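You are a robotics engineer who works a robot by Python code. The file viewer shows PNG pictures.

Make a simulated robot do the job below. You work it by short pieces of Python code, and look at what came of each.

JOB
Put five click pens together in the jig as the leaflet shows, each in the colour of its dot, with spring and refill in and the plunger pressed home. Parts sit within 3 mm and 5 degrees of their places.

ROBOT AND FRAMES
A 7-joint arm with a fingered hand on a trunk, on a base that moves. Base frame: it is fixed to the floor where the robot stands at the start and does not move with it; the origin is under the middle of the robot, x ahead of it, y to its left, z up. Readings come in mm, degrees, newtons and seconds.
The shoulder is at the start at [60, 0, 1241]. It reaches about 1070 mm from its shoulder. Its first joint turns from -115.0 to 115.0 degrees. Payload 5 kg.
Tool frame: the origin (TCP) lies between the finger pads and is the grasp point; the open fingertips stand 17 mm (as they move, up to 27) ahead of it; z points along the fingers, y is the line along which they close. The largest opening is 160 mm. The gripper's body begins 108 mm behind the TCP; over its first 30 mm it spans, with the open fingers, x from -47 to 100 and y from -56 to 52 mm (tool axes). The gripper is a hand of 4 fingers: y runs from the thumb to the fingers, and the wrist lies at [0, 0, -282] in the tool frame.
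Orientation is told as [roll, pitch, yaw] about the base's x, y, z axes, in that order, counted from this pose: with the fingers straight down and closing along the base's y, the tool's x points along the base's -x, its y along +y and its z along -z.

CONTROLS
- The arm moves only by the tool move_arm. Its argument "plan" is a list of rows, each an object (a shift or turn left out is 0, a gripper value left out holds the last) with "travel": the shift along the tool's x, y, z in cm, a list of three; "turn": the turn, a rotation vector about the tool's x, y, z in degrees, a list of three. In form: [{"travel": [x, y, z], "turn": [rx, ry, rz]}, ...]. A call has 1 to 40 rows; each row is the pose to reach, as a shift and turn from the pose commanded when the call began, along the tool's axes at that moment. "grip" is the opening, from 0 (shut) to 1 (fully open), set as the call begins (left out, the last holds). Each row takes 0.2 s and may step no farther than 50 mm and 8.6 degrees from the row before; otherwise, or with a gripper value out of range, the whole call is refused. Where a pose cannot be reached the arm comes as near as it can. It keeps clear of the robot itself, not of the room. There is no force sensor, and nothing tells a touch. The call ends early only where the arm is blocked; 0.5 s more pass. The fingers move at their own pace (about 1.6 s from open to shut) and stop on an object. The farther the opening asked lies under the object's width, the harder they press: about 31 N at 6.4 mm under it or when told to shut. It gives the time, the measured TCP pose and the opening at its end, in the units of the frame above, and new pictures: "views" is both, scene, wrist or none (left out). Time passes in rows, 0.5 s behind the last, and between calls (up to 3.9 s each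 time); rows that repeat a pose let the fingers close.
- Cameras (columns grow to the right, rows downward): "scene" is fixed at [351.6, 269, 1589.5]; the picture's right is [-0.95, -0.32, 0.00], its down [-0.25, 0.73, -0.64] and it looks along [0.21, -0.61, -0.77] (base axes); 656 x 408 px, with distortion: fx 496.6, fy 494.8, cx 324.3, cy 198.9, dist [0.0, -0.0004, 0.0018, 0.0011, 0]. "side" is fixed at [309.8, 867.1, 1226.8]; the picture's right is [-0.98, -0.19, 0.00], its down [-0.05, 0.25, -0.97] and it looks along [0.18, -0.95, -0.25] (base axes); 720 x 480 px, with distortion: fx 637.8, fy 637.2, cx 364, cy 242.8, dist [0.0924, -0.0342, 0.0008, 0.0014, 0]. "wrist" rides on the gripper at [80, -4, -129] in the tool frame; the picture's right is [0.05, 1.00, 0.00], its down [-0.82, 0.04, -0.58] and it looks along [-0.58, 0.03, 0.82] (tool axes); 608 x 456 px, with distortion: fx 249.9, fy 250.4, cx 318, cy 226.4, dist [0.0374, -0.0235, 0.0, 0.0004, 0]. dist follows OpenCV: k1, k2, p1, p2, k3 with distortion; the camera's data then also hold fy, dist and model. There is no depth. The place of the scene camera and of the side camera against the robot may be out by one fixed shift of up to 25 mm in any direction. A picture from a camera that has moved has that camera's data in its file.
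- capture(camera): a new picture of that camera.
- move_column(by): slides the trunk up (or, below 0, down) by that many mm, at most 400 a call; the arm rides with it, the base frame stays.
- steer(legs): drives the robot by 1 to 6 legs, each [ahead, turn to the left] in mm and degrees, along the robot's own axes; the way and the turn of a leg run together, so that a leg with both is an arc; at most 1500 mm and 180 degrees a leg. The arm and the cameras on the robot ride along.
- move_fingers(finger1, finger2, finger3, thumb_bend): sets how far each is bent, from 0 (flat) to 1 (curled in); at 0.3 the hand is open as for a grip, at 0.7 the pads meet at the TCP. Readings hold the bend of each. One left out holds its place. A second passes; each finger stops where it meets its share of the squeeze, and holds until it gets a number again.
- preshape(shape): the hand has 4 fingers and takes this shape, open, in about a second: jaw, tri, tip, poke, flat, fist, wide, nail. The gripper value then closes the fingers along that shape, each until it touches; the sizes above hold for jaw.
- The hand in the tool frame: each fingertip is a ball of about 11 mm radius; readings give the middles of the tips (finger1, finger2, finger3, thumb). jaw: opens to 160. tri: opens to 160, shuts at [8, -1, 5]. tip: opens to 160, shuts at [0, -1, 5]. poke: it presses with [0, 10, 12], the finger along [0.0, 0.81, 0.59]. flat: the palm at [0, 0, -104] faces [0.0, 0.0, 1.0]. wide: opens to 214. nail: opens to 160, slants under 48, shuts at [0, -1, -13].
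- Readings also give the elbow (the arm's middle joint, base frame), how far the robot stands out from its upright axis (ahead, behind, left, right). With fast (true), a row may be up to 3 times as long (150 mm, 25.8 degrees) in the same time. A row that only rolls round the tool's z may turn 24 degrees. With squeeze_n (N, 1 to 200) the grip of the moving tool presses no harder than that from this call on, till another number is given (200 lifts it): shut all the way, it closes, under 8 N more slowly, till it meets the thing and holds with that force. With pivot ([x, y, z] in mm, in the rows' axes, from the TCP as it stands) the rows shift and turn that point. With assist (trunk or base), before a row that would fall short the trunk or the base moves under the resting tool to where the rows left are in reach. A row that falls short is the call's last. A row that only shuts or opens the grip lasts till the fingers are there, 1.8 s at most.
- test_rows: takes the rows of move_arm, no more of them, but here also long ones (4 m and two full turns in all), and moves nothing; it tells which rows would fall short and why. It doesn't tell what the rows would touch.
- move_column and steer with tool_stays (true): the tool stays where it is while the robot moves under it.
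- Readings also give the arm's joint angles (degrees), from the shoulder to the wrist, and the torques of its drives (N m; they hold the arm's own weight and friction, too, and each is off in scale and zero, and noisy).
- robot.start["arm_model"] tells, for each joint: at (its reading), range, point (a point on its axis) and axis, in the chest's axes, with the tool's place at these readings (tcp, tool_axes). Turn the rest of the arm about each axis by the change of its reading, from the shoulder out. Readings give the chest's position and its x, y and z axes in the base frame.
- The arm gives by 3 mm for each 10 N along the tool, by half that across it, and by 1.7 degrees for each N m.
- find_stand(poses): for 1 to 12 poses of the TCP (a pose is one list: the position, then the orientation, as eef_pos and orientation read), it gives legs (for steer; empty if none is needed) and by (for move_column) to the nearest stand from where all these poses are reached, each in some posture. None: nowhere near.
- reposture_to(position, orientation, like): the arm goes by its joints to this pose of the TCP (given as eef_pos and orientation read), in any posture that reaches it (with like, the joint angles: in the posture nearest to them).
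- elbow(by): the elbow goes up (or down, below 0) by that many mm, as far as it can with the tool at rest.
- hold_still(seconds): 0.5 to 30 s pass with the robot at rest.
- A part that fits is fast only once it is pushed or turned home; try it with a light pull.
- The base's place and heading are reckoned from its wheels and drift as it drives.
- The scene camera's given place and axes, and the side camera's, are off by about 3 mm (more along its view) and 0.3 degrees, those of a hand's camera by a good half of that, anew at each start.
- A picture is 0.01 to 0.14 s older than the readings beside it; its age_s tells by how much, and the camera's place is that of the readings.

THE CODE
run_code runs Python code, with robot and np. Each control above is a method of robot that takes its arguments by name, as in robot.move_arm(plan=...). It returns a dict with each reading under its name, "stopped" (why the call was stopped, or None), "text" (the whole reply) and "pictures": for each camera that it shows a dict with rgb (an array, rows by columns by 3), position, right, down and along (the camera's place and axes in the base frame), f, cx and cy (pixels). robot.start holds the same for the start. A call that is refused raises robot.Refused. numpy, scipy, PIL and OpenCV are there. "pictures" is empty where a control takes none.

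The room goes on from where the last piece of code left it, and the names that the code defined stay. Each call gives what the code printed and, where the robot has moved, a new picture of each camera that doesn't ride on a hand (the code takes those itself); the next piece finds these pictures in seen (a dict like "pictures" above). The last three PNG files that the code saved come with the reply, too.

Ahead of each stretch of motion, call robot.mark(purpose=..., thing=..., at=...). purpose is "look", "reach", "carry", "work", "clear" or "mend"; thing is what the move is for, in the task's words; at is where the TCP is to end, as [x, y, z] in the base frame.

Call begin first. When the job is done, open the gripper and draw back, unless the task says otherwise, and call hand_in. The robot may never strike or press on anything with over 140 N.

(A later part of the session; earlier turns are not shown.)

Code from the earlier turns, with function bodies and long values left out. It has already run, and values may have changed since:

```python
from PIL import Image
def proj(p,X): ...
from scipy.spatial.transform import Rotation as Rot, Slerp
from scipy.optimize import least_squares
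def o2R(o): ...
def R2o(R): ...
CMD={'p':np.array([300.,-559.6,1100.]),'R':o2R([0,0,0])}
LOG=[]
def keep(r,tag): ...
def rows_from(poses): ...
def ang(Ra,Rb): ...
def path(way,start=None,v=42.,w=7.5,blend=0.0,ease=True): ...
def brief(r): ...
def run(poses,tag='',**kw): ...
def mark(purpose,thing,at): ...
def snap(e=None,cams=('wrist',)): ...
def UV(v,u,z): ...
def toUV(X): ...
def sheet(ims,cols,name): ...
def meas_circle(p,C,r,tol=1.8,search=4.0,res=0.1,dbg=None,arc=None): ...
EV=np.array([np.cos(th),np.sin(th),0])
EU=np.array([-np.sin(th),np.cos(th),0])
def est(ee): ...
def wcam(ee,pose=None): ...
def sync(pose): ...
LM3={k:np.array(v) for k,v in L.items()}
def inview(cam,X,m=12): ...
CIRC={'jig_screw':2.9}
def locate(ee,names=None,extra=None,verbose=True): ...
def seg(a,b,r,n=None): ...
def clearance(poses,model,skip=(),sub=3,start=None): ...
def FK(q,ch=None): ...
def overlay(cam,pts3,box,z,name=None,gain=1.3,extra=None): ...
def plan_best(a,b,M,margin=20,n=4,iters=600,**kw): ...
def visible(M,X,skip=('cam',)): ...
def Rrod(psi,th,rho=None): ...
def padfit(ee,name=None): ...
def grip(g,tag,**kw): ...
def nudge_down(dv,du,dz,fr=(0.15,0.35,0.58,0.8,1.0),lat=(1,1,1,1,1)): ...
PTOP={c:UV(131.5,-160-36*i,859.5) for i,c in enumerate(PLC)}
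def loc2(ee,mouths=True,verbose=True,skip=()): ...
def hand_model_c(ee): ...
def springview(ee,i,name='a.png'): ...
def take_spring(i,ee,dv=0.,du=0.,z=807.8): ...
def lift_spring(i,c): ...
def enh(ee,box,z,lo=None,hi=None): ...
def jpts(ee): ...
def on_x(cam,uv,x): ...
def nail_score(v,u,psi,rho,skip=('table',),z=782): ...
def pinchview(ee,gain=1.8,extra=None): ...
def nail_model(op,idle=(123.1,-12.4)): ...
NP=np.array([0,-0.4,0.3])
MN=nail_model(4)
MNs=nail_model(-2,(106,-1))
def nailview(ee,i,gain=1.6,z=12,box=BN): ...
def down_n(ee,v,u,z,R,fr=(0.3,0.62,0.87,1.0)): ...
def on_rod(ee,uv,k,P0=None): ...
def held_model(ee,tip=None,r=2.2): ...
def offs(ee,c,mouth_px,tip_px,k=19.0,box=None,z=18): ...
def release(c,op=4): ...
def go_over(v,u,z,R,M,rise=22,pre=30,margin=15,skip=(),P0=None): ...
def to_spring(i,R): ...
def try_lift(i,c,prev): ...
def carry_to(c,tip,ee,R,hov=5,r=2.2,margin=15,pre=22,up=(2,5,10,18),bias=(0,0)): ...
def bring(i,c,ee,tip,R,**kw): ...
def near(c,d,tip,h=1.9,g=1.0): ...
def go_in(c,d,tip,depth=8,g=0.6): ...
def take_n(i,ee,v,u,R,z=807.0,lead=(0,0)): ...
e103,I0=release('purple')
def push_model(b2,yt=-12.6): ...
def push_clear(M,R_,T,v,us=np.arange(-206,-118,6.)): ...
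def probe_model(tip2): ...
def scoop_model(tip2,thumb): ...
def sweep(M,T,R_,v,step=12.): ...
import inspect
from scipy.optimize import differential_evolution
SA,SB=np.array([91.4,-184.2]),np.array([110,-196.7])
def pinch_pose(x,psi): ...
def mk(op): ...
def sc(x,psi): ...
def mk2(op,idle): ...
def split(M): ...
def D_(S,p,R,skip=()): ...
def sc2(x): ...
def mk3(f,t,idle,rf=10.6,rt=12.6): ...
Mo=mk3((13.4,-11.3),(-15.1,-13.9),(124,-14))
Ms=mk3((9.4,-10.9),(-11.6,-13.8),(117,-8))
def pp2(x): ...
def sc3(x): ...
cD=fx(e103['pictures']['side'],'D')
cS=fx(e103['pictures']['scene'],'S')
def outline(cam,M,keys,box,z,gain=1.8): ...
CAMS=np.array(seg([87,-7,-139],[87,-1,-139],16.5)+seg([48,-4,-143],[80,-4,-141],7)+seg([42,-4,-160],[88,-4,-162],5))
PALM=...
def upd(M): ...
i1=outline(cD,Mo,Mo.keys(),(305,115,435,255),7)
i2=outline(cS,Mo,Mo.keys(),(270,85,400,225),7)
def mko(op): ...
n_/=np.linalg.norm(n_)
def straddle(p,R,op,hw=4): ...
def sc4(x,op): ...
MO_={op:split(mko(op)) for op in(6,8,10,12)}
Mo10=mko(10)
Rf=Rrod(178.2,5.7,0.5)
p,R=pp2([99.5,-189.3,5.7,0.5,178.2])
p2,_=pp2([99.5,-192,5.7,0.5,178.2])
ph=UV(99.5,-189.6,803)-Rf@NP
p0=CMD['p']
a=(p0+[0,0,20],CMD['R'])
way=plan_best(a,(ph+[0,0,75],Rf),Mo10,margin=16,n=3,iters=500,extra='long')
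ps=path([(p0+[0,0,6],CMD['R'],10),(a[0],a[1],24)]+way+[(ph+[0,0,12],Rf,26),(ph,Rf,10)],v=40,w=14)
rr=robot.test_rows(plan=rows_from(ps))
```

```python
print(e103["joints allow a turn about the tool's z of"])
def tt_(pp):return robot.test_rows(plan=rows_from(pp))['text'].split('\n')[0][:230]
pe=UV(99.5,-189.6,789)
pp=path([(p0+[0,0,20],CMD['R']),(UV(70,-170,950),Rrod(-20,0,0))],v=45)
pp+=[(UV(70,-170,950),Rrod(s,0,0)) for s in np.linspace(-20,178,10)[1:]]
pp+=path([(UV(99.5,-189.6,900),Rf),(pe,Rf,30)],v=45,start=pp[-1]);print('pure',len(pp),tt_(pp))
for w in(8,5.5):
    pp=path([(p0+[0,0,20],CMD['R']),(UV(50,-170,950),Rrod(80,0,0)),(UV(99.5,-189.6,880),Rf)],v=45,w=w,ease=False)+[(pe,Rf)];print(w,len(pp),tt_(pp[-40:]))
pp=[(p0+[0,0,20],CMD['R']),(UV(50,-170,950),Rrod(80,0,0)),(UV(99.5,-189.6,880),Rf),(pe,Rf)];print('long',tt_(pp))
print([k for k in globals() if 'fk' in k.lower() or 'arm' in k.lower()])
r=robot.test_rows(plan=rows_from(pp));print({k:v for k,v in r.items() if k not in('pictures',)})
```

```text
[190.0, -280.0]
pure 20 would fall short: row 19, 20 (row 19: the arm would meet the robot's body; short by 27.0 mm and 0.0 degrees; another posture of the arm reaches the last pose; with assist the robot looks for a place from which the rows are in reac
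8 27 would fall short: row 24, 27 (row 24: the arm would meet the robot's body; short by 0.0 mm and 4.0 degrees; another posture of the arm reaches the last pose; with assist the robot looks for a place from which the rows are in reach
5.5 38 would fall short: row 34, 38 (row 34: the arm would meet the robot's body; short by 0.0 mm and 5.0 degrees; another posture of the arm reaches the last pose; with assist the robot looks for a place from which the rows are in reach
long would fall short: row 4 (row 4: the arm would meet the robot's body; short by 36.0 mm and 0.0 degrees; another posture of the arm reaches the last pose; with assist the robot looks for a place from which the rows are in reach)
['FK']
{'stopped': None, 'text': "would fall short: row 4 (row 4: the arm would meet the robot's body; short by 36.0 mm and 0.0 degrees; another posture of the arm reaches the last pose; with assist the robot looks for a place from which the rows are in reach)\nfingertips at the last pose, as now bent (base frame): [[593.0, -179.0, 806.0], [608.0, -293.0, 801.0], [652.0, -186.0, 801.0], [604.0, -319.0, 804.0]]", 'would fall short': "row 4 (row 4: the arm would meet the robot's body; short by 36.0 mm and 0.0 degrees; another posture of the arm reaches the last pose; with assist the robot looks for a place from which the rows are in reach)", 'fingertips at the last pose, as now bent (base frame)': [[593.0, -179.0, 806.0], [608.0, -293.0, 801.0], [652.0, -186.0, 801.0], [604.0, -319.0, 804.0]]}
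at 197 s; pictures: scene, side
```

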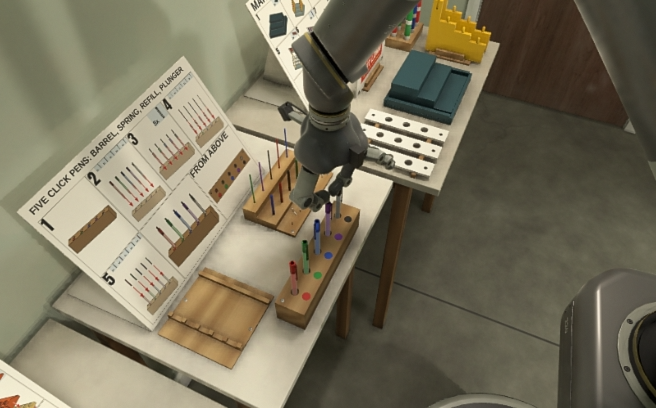

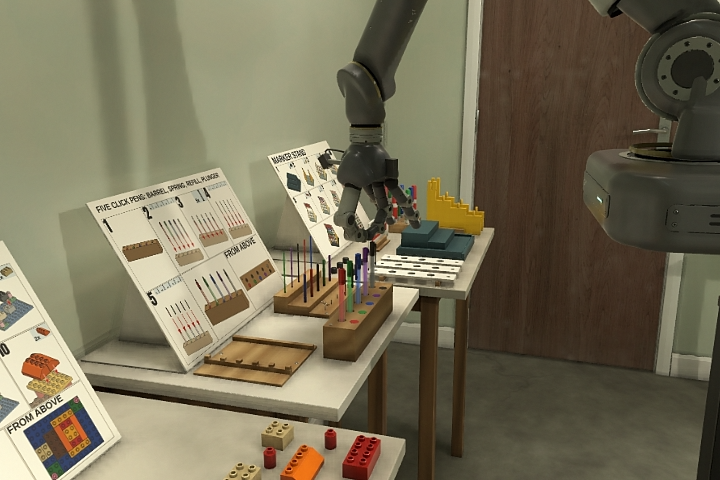

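```python
def IK(p,R,q0,w=(1,1,3,1,1,1,0.05),ch=None):
    q0=np.array(q0,float)
    def res(q):
        t_,R_,_=FK(q,ch);return np.r_[t_-p,5*np.degrees(Rot.from_matrix(R_.T@R).as_rotvec()),0.01*np.array(w)*(q-q0)]
    return least_squares(res,q0).x
ch=np.array(e103['chest position']);q0=np.array(e103['joint angles']);t_,R_,js=FK(q0,ch);print(t_,e103['eef_pos'],ang(R_,CMD['R']))
pa=p0+[0,0,22];qa=IK(pa,CMD['R'],q0,ch=ch)
for zz in(950,920,900,880):
    pb=UV(99.5,-189.6,zz);qb=IK(pb,Rf,qa+[0,0,0,0,0,0,-198],ch=ch)
    pp=[FK(qa+(qb-qa)*s,ch)[:2] for s in np.linspace(0,1,30)];print(zz,np.round(qb,1));clearance(pp,Mo10,start=pp[0],sub=1)
print(np.round(IK(pe,Rf,qb,ch=ch),1))
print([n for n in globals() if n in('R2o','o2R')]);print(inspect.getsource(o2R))
```

```text
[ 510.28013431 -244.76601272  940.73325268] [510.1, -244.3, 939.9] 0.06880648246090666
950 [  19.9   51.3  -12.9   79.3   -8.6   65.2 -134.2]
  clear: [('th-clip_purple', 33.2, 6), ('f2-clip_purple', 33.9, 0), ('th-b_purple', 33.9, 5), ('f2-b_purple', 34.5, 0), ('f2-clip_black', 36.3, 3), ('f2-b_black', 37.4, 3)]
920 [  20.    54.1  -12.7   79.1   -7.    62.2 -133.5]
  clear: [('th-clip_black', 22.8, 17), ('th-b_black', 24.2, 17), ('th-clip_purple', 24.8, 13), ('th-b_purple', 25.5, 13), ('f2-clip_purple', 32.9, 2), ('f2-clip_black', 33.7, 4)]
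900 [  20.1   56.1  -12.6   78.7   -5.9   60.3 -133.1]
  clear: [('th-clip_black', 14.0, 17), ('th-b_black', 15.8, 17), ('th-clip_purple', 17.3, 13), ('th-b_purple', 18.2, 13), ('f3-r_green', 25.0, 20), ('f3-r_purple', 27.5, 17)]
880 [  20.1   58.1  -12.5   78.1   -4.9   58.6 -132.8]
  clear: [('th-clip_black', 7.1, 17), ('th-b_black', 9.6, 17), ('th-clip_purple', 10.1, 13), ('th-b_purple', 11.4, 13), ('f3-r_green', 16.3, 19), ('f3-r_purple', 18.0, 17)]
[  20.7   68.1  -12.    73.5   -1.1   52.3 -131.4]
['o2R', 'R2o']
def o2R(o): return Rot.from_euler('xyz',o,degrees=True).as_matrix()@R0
at 197 s; pictures: none, as the robot has not moved
```

```python
e104=run([(p0+[0,0,6],CMD['R']),(p0+[0,0,15],CMD['R']),(pa,CMD['R'])],'rise',grip=10/160)
pb=UV(99.5,-189.6,925);qb=IK(pb,Rf,np.array(e104['joint angles'])+[0,0,0,0,0,0,-198],ch=ch)
mark('mend','fallen spring',UV(99.5,-189.6,789))
r=robot.reposture_to(position=[float(x) for x in pb],orientation=[float(x) for x in R2o(Rf)],like=[float(x) for x in qb])
sync((pb,Rf));e105=keep(r,'swing');brief(r);print(r['text'][:300])
snap(e105);loc2(e105)
Image.fromarray(np.clip(e105['pictures']['wrist']['rgb']*1.3,0,255).astype(np.uint8)).resize((1216,912),Image.LANCZOS).save('a.png')
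```

```text
t 197.4 pos [509.0, -243.5, 961.0] ori [0.1, 0.1, 154.2] w 8.8 stop None | cmd [ 511.2 -244.6  961.5] dR 0.15
   tips [[30.1, 123.7, -14.8], [0.1, 15.8, -11.3], [-31.1, 125.3, -14.1], [0.3, -18.4, -14.4]] bend [0.02, 0.72, 0.02, 0.58] q [17.8, 34.4, -12.9, 110.1, 1.2, 42.7, 66.3]
t 203.2 pos [605.4, -306.0, 924.7] ori [-0.6, 5.6, -7.5] w 8.8 stop None | cmd [ 605.4 -306.   925. ] dR 0.15
   tips [[30.1, 123.7, -14.8], [0.1, 15.8, -11.3], [-31.1, 125.3, -14.1], [0.3, -18.4, -14.4]] bend [0.02, 0.72, 0.02, 0.58] q [20.9, 53.2, -11.2, 79.5, -8.9, 62.3, -132.5]
time: 203.2
eef_pos: [605.4, -306.0, 924.7]
orientation: [-0.6, 5.6, -7.5]
gripper_width: 8.8
shape: nail
bend: [0.02, 0.72, 0.02, 0.58]
fingertips: [[30.1, 123.7, -14.8], [0.1, 15.8, -11.3], [-31.1, 125.3, -14.1], [0.3, -18.4, -14.4]]
joint angles: [20.9, 53.2, -11.2, 79.5, -8.9, 62.3, -132.5]
join
  used []
  fix [0. 0. 0.] [0. 0. 0.] [] res 0 vs cmd [ 0.3 -0.1 -0.3]
at 203 s; pictures: scene, side, a.png
```

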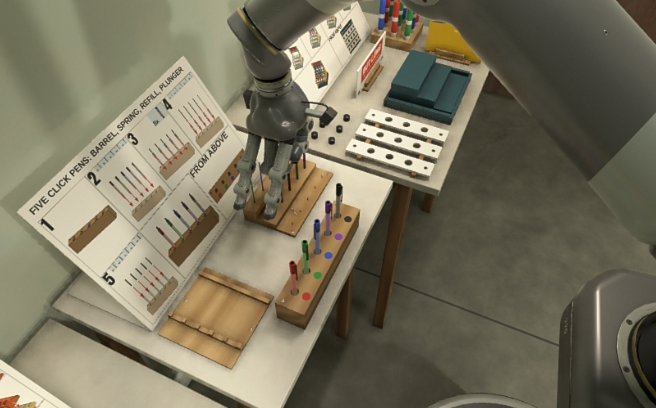

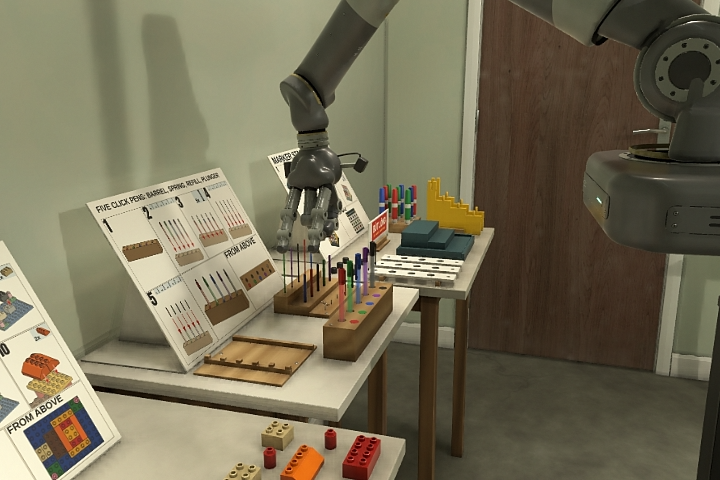

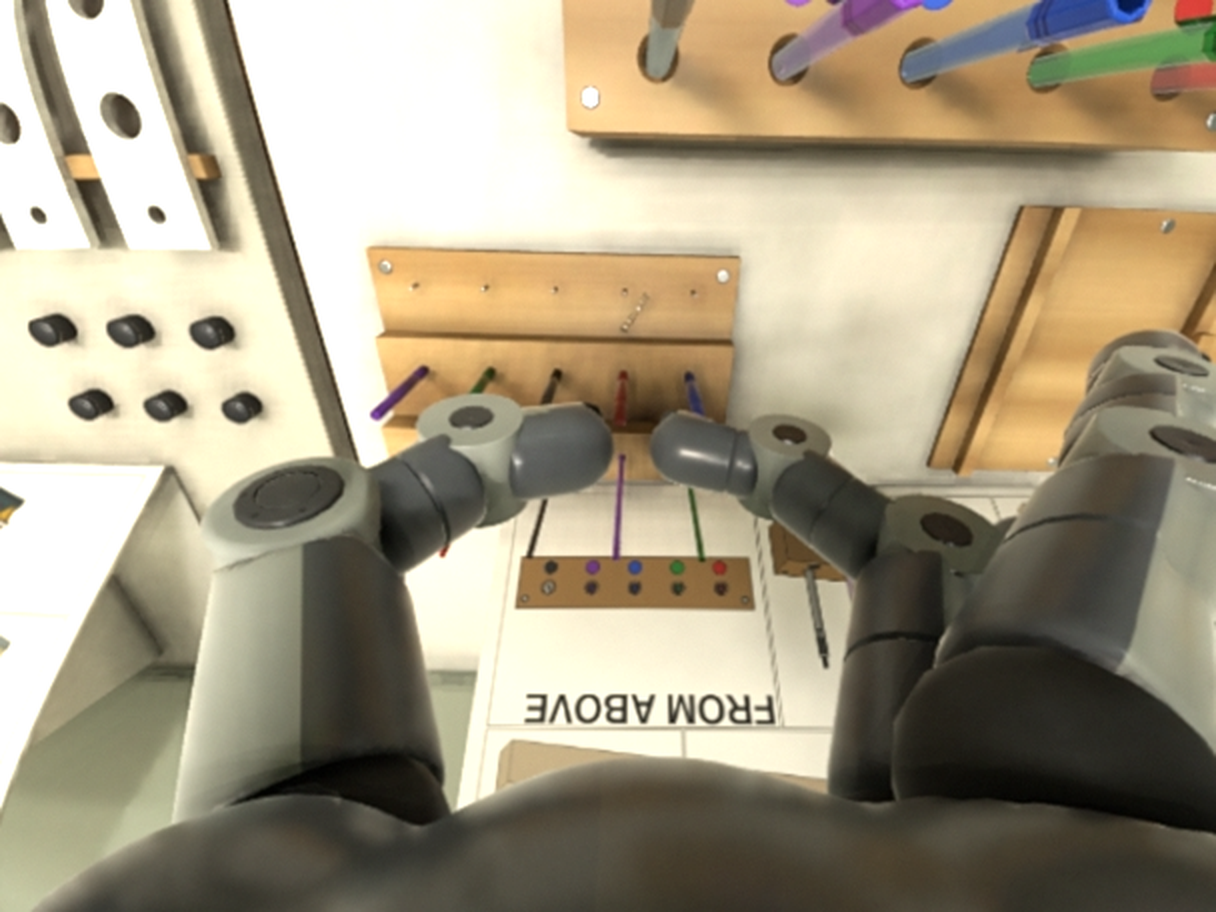

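```python
print({k:np.round(toUV(v),1) for k,v in LM3.items()});print(CIRC)
def standpts():
    P=[UV(88.8,-160-36*i,z) for i in range(5) for z in(788.5,799.5)]+[UV(*SA,790.7),UV(*SB,790.7)]
    E=[UV(v,u,z) for v,z in((114.6,788.5),(114.6,801),(72.5,788.5)) for u in np.arange(-328,-131,7)]
    return np.array(P),np.array(E)
P_,E_=standpts()
overlay(wcam(e105),P_,(175,110,385,215),9,'a.png',gain=1.1,extra=E_)
pp=path([(ph+[0,0,12],Rf,30),(ph,Rf,10)],v=40)
print(len(pp),tt_(pp+[(pe+[0,0,7],Rf),(pe-[0,0,1],Rf)]))
```

```text
{'rack_c3': array([ 46.5,  -1.1, 784.4]), 'rack_c4': array([195.8,  -0.8, 784.1]), 'rack_c2': array([ 46.2, 147.6, 784.1]), 'rack_screw': array([ 53.1,  72.8, 785.7]), 'rail1': array([ 46. ,  19.8, 793.3]), 'jig_screw': array([ 12. ,  23.8, 838.1]), 'jig_c2': array([-34.4,  32.7, 837.8]), 'jig_c1': array([ 21.8,  32.8, 837.5]), 'bt_green': array([177.1,   5.1, 798.2]), 'bt_purple': array([149.3,   5.2, 797.8]), 'bt_red': array([121.3,   5.1, 797.7]), 'bt_black': array([ 93.2,   5.2, 797.9]), 'bt_blue': array([ 65.1,   4.9, 798.2]), 'p_purple_b': array([ 130.9, -303.6,  800.8]), 'p_green_b': array([ 131.2, -268. ,  801. ]), 'p_black_b': array([ 131.2, -232.1,  800.9]), 'p_red_b': array([ 131.3, -195.8,  800.9]), 'p_blue_b': array([ 131.2, -159.8,  800.9]), 'p_purple_t': array([ 130.9, -304.1,  859.6]), 'p_green_t': array([ 131.3, -268.4,  859.1]), 'p_black_t': array([ 130.9, -232.2,  860. ]), 'r_blue_t': array([ 174.1, -304. ,  900.1]), 'r_red_t': array([ 174.2, -268. ,  900.5]), 'r_purple_t': array([ 173.8, -195.8,  900.8]), 'r_black_b': array([ 174.1, -231.8,  816.8]), 'r_purple_b': array([ 174. , -195.8,  816.3]), 'h_red': array([  0. ,   0. , 837.9]), 'd_red': array([-22. ,   0. , 837.9]), 'h_green': array([  0. , -46. , 837.9]), 'd_green': array([-22.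 , -46. , 837.9]), 'h_blue': array([  0. , -92. , 837.9]), 'd_blue': array([-22. , -92. , 837.9]), 'h_purple': array([   0. , -138. ,  837.9]), 'd_purple': array([ -22. , -138. ,  837.9]), 'h_black': array([   0. , -184. ,  837.9]), 'd_black': array([ -22. , -184. ,  837.9]), 'st_c': array([  71.6, -136.5,  788.1]), 'st_c2': array([ 188.1, -136.8,  815.9]), 'leaf_bl': array([208. , 146.4, 783.8]), 'leaf_tl': array([ 358.3,  149.2, 1045.4]), 'leaf_tr': array([ 364.9, -268. , 1045. ]), 's1': array([  88.8, -160.1,  789. ]), 's5': array([  87.3, -300.3,  790.7])}
{'jig_screw': 2.9, 'd_red': 7.5, 'd_green': 7.5, 'd_blue': 7.5, 'd_purple': 7.5, 'd_black': 7.5, 'h_red': 7.4, 'h_green': 7.4, 'h_blue': 7.4, 'h_purple': 7.4, 'h_black': 7.4}
6 every row is in reach
at 203 s; pictures: scene, side, a.png
```

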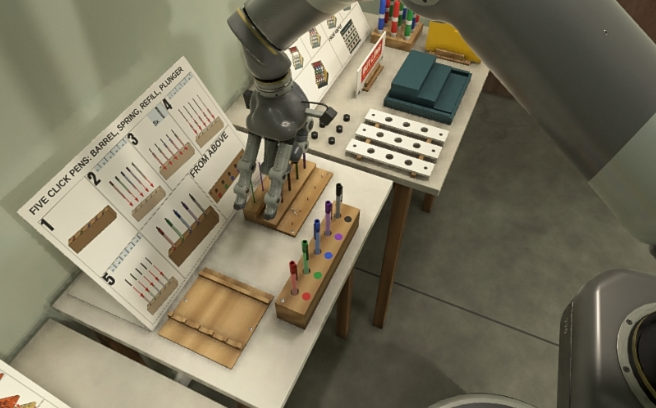

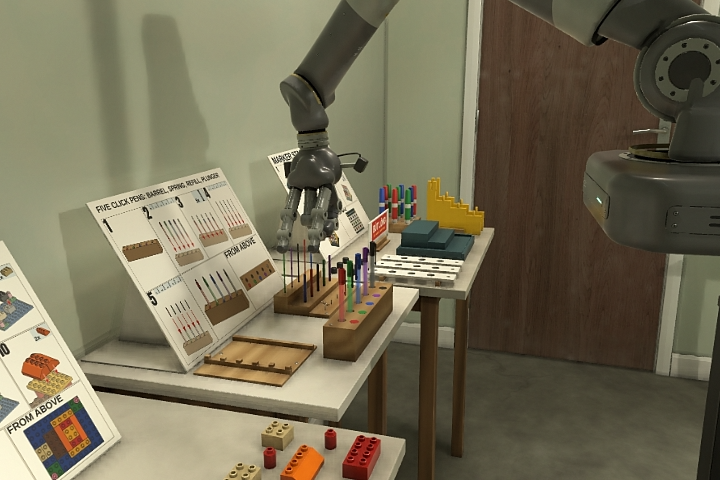

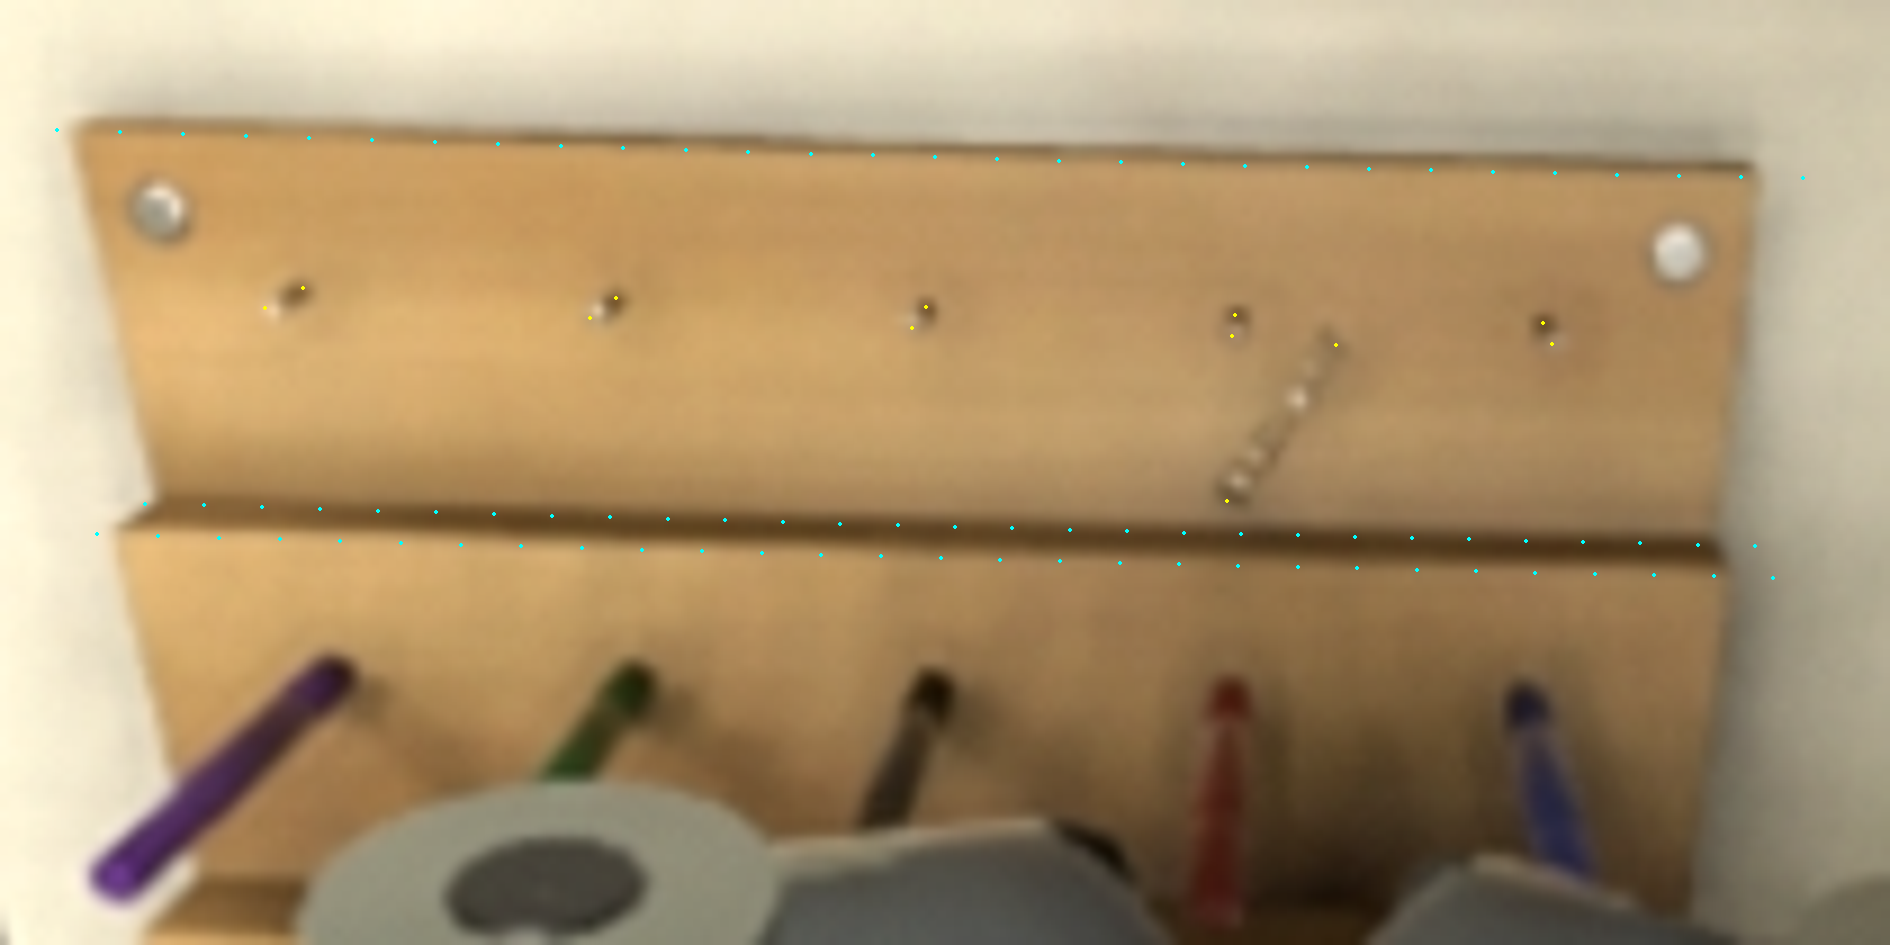

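```python
ph=UV(99.3,-189.6,803)-Rf@NP
pp=path([(ph+[0,0,12],Rf,30),(ph,Rf,9)],v=40);clearance(pp,Mo10)
e106=run(pp,'hov_fallen',views='wrist');loc2(e106)
overlay(wcam(e106),P_,(230,150,400,260),11,'a.png',gain=1.3,extra=E_)
Image.fromarray(np.clip(e106['pictures']['wrist']['rgb']*1.3,0,255).astype(np.uint8)).resize((1216,912),Image.LANCZOS).save('b.png')
```

```text
clear: [('f2-st2', 8.5, 5), ('th-st2', 9.1, 5), ('th-pin1', 10.3, 5), ('f2-pin0', 11.0, 5), ('cam-clip_black', 12.1, 5), ('th-pin2', 12.2, 5)]
t 204.8 pos [606.5, -304.9, 801.9] ori [-0.6, 5.6, -7.6] w 8.8 stop None | cmd [ 605.3 -305.6  803.3] dR 0.15
   tips [[30.1, 123.7, -14.8], [0.1, 15.8, -11.3], [-31.1, 125.3, -14.1], [0.3, -18.4, -14.4]] bend [0.02, 0.72, 0.02, 0.58] q [21.9, 66.1, -9.8, 74.6, -4.7, 52.7, -129.5]
  used ['p_blue', 'p_black', 'p_purple']
  fix [ 0.57 -1.39  0.44] [ 0.02  0.   -0.01] [] res 0.6 vs cmd [ 1.7 -0.7  0.2]
at 205 s; pictures: scene, side, a.png, b.png
```

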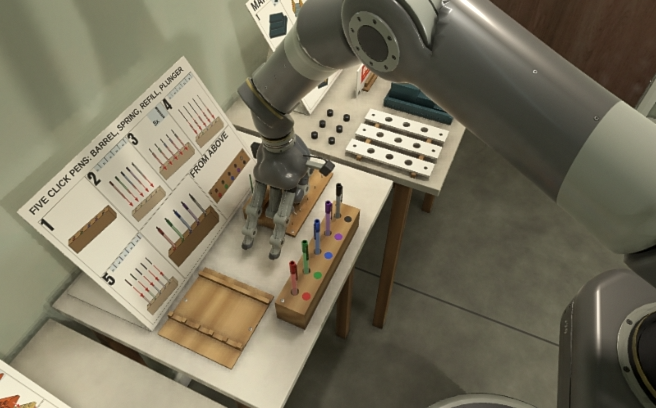

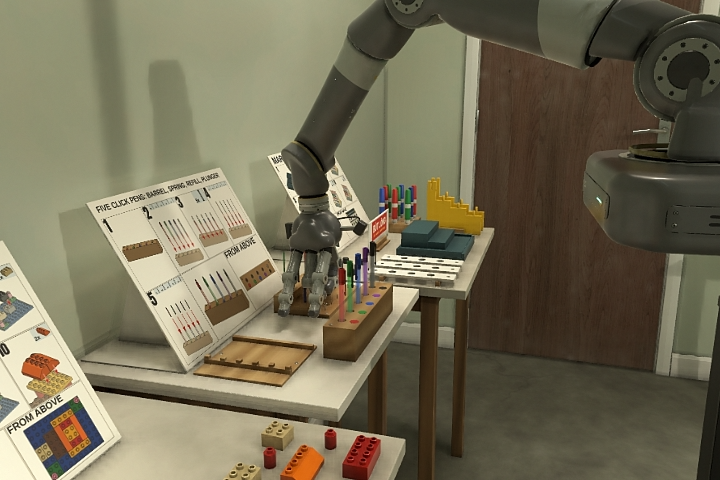

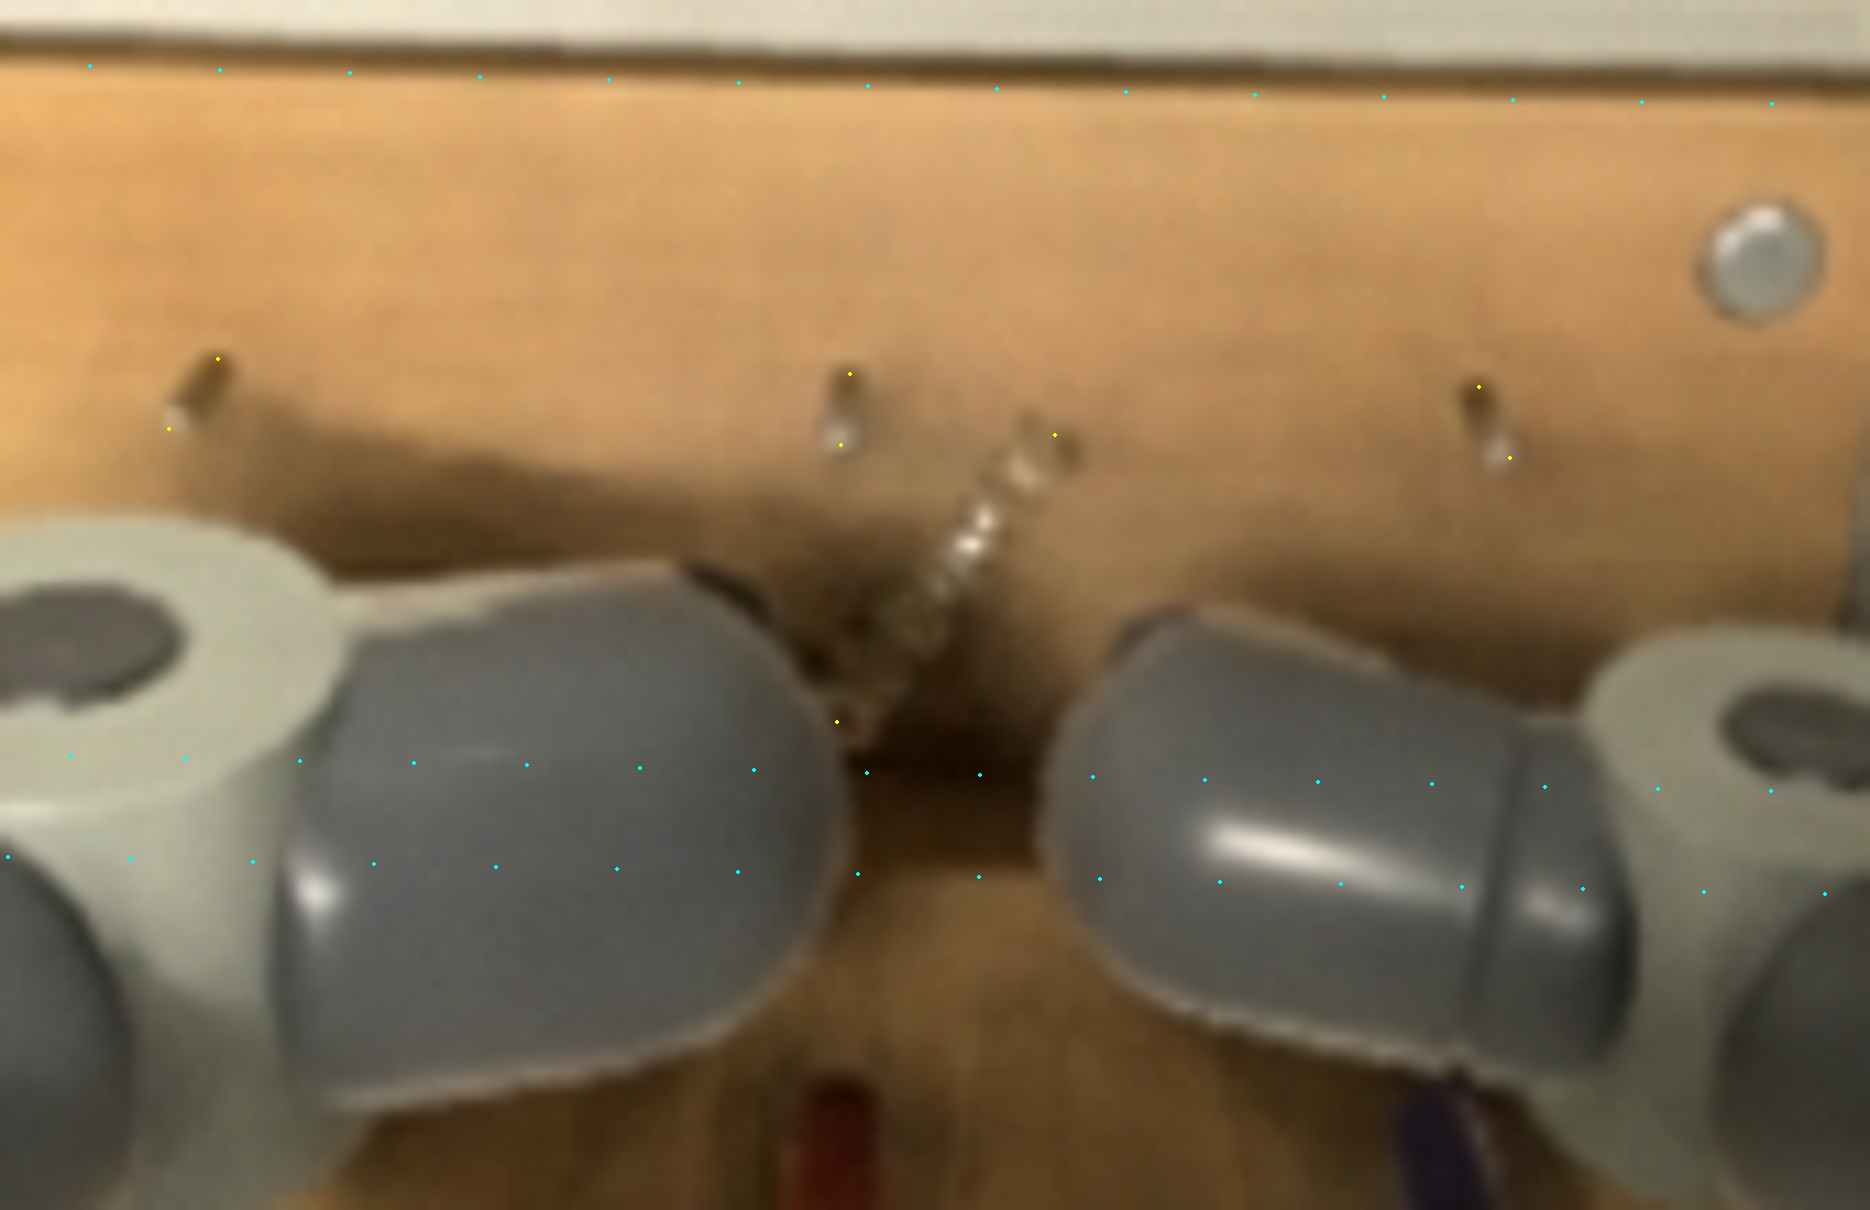

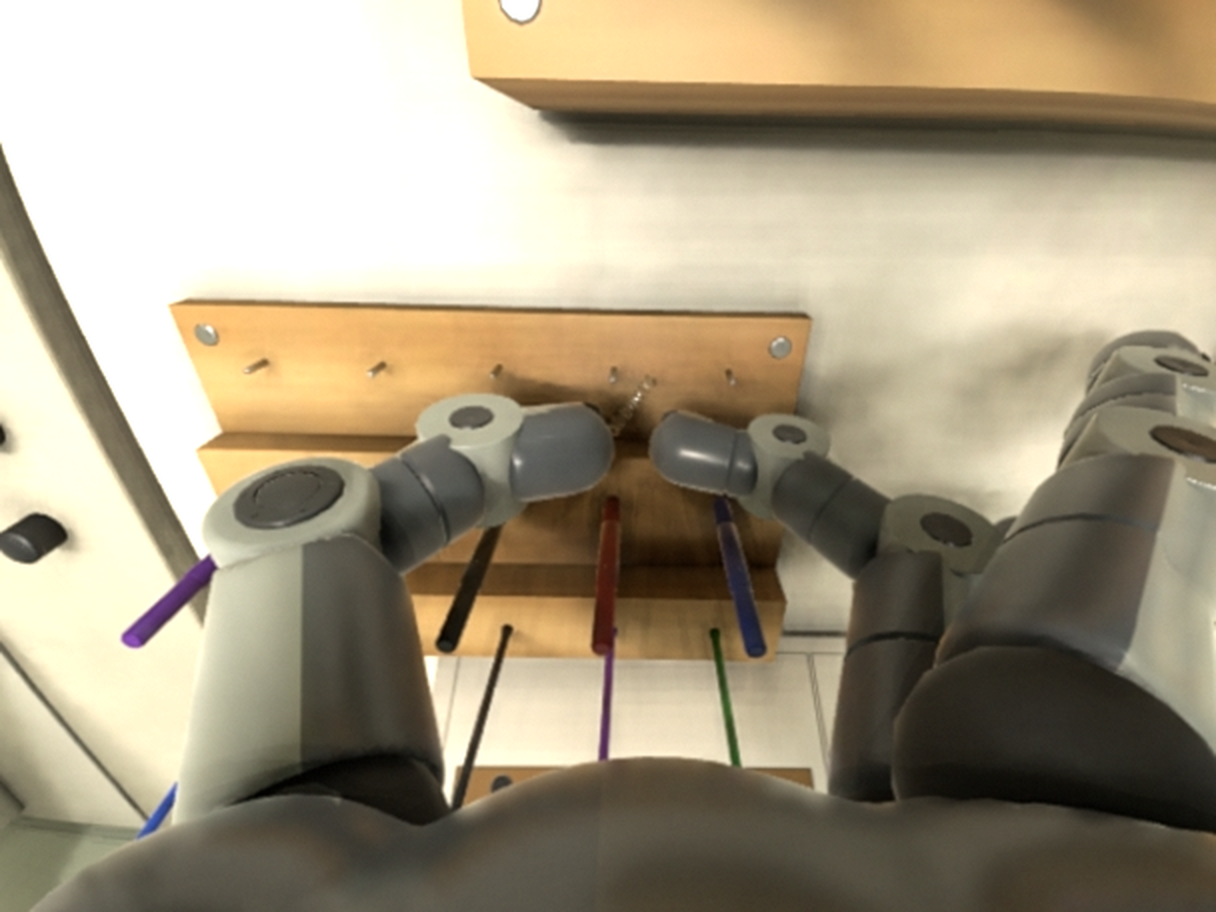

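```python
t,R=e106['pose'];print(np.round(toUV(t+R@NP),2))
pp=down_n(e106,99.1,-189.9,788.9,Rf,fr=(0.15,0.4,0.68,0.88,1.0));print([np.round(toUV(p+R_@NP),1) for p,R_ in pp])
e107=run(pp,'down_fallen',views='wrist');t,R=loc2(e107);print(np.round(toUV(t+R@NP),2));print(e107['joint torques'],e106['joint torques'])
NL=np.array([t+R@np.array([x,y,0.3]) for x in(-4,0,4) for y in(-8.9,8.1)])
overlay(wcam(e107),np.r_[P_,NL],(260,160,370,250),14,'a.png',gain=2.0,extra=E_)
```

```text
[ 101.01 -190.27  803.2 ]
[array([ 100.4, -190.2,  801.1]), array([  99.5, -190. ,  797.5]), array([  99.1, -189.9,  793.5]), array([  99.1, -189.9,  790.6]), array([  99.1, -189.9,  788.9])]
t 206.1 pos [605.1, -304.1, 788.8] ori [-0.2, 5.8, -7.5] w 8.8 stop None | cmd [ 605.  -305.9  789.2] dR 0.32
   tips [[30.1, 123.7, -14.8], [0.1, 15.8, -11.3], [-31.1, 125.3, -14.1], [0.3, -18.4, -14.4]] bend [0.02, 0.72, 0.02, 0.58] q [22.4, 67.6, -9.3, 73.9, -4.5, 52.1, -129.6]
  used []
  fix [0. 0. 0.] [0. 0. 0.] [] res 0 vs cmd [-0.7  1.4 -0.4]
[  98.42 -188.5   788.49]
[-0.5, -24.52, -0.45, -12.23, -0.02, 0.01, -0.11] [1.12, -24.12, -0.41, -11.19, 0.23, 0.08, -0.03]
at 206 s; pictures: scene, side, a.png
```

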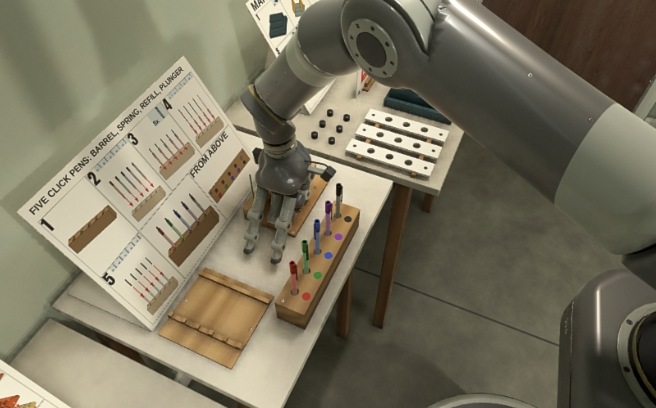

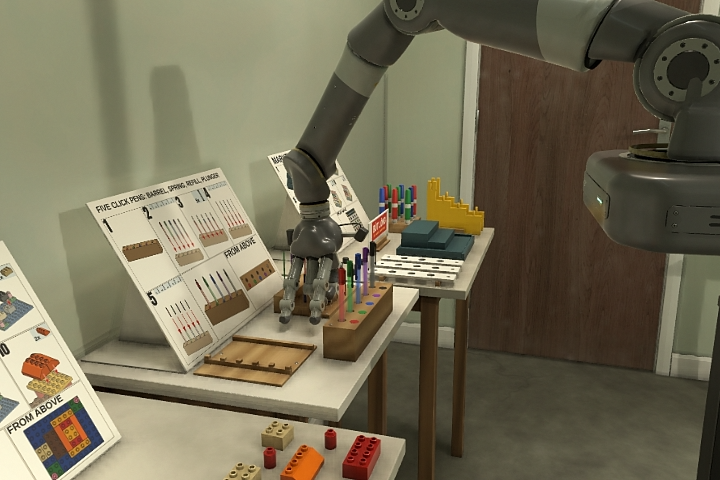

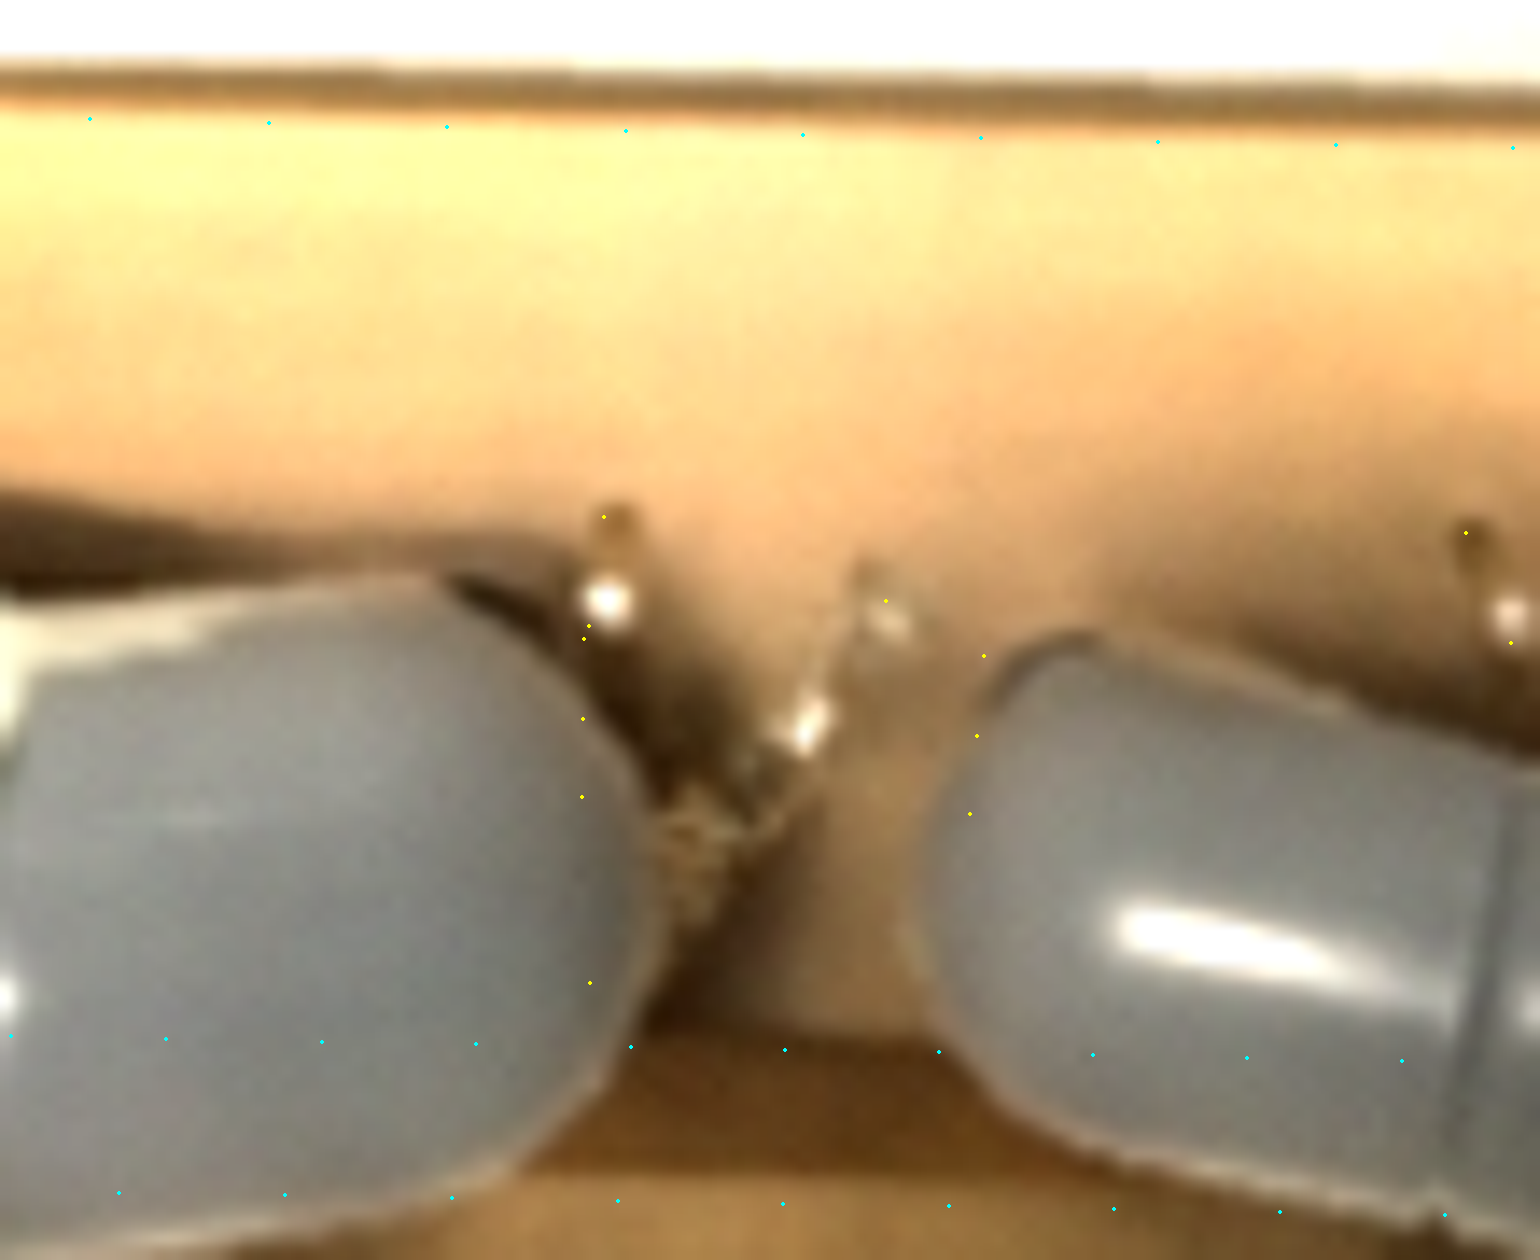

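```python
for ee in(e105,e106,e107):
    cam=wcam(ee)
    for X in(UV(79,-143,789.3),UV(78.5,-318,789.3)):
        try:
            Cc,rr,rms,ok=meas_circle(cam,X,3.2,tol=0.8,search=4);print(ee['tag'],np.round(toUV(Cc),2),round(rr,2),round(rms,2),ok)
        except Exception as ex:print(ex)
    for c,X in PTOP.items():
        try:
            Cc,rr,rms,ok=meas_circle(cam,X,2.45,tol=0.6,search=2);print('   ',c,np.round(toUV(Cc)-toUV(X),2),round(rr,2),round(rms,2),round(ok,2))
        except Exception as ex:pass
overlay(wcam(e107),np.r_[P_,list(PTOP.values())],(40,130,440,380),4,'a.png',gain=1.3,extra=E_)
```

```text
swing [  80.62 -145.22  789.3 ] 2.64 0.09 1.0
swing [  81.27 -317.75  789.3 ] 3.12 0.06 0.7361111111111112
    blue [-2.3   0.38  0.  ] 2.68 0.14 0.68
    red [ 1.94 -1.33  0.  ] 2.67 0.06 0.51
    black [-1.84  0.7   0.  ] 2.33 0.09 0.57
    green [ 1.85 -1.24  0.  ] 2.09 0.08 0.53
    purple [-0.81  1.09  0.  ] 2.51 0.08 0.56
hov_fallen [  80.86 -144.8   789.3 ] 3.12 0.08 0.8888888888888888
hov_fallen [  81.45 -318.57  789.3 ] 3.4 0.09 0.8888888888888888
    blue [-0.29  0.1   0.  ] 2.4 0.06 0.81
    red [0.53 0.72 0.  ] 2.4 0.07 0.5
    black [-0.15  0.09  0.  ] 2.41 0.08 0.64
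    green [-0.66  0.94  0.  ] 2.29 0.07 0.57
    purple [ 0.16 -0.1   0.  ] 2.27 0.07 0.81
down_fallen [  80.64 -144.53  789.3 ] 3.09 0.11 0.9166666666666666
down_fallen [  81.18 -317.14  789.3 ] 3.4 0.08 0.8888888888888888
    blue [-1.89  0.31  0.  ] 2.45 0.1 0.82
    red [-0.89  1.48  0.  ] 2.35 0.1 0.54
    black [0.78 1.54 0.  ] 2.36 0.08 0.56
    green [ 0.71 -2.1   0.  ] 2.43 0.07 0.61
    purple [-1.05  2.14  0.  ] 2.23 0.06 0.82
at 206 s; pictures: a.png
```

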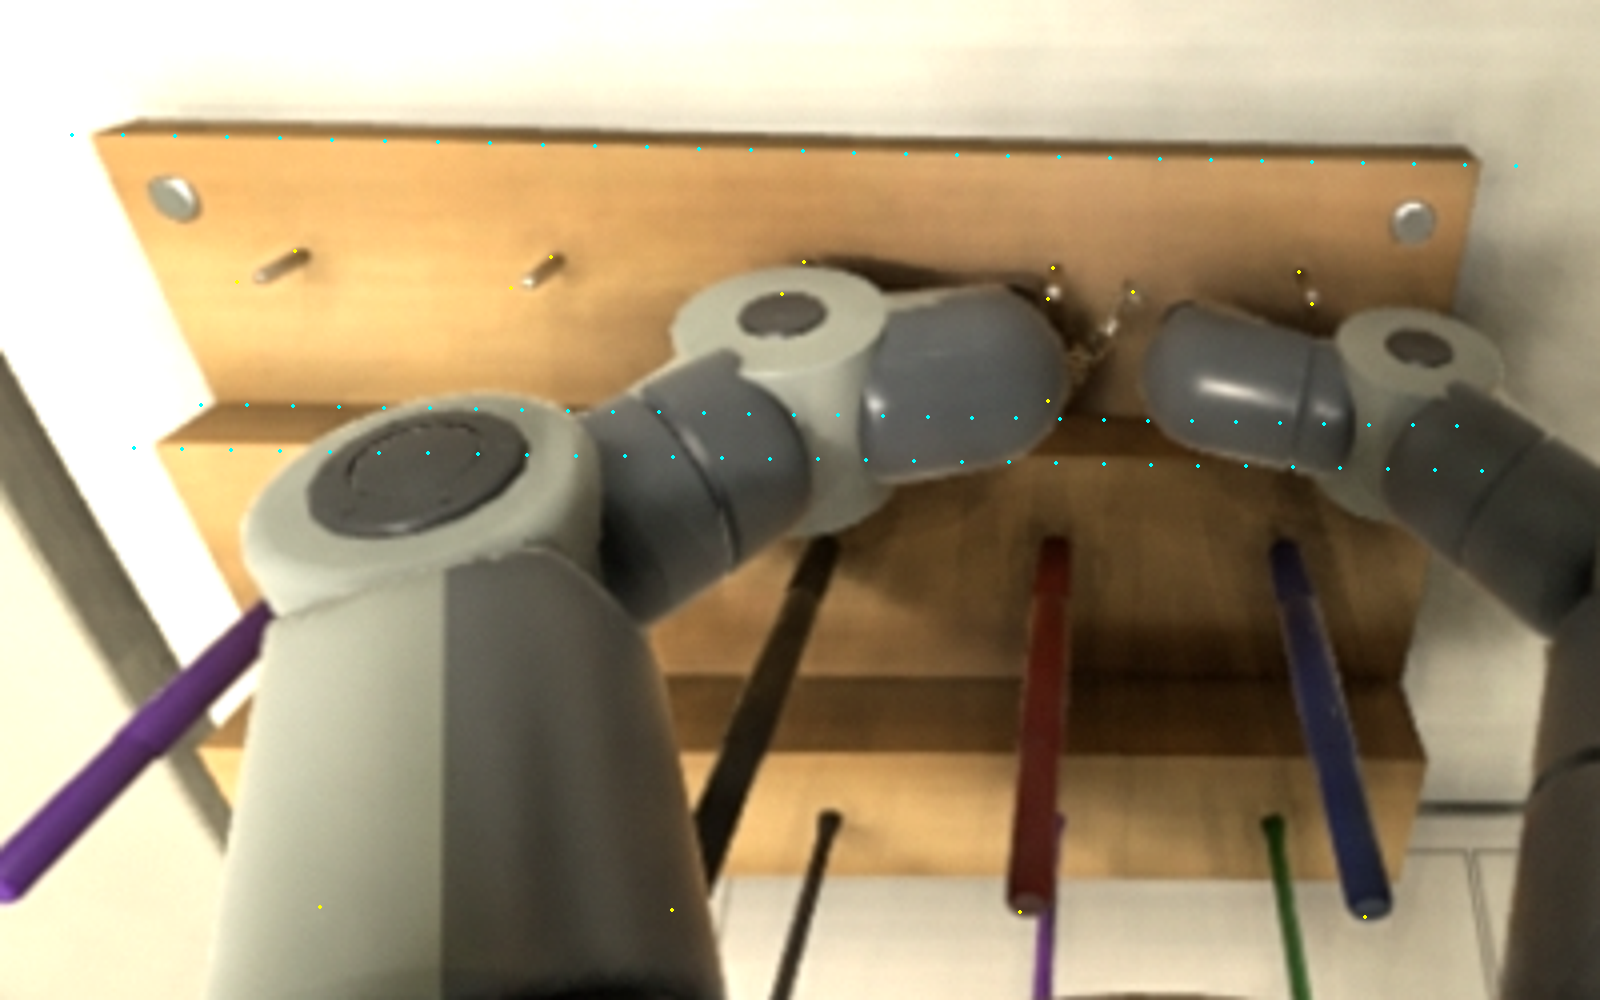

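```python
SCR=[meas_circle(wcam(e106),X,3.2,tol=0.8,search=4)[0] for X in(UV(80.8,-145,789.3),UV(81.3,-318.5,789.3))]
def loc3(ee,more=(),use=('blue','red','purple','black','green')):
    ee.pop('pose',None)
    for it in range(2):
        cam=wcam(ee);ex=list(more);nm=[];t,R=ee.get('pose') or est(ee)
        for k,X,r_,sg in [('s%d'%i,X,3.2,0.25) for i,X in enumerate(SCR)]+[(c,PTOP[c],2.45,0.6) for c in use if c in PTOP]:
            if not all(inview(cam,X+(r_+1)*d,2) for d in(EV,-EV,EU,-EU)) or visible(hand_model_c(ee),R.T@(X-t))<r_*0.5:continue
            try:Cc,rr,rms,ok=meas_circle(cam,X,r_,tol=0.7,search=3 if it==0 else 1)
            except Exception:continue
            if abs(rr-r_)<0.4 and rms<0.13 and ok>0.6:ex.append((X,proj(cam,Cc),sg));nm.append(k)
        locate(ee,names=['x'],extra=ex,verbose=it==1)
    print('  used',nm);return ee['pose']
t,R=loc3(e107);print(np.round(toUV(t+R@NP),2))
overlay(wcam(e107),np.r_[P_,list(PTOP.values())],(40,130,440,380),4,'a.png',gain=1.3,extra=E_)
```

```text
fix [-0.05 -0.61  0.95] [ 0.04 -0.01 -0.  ] [] res 1.2 vs cmd [-0.7  0.8  0.5]
  used ['s0', 's1', 'blue', 'purple']
[  98.37 -189.11  789.45]
at 206 s; pictures: a.png
```

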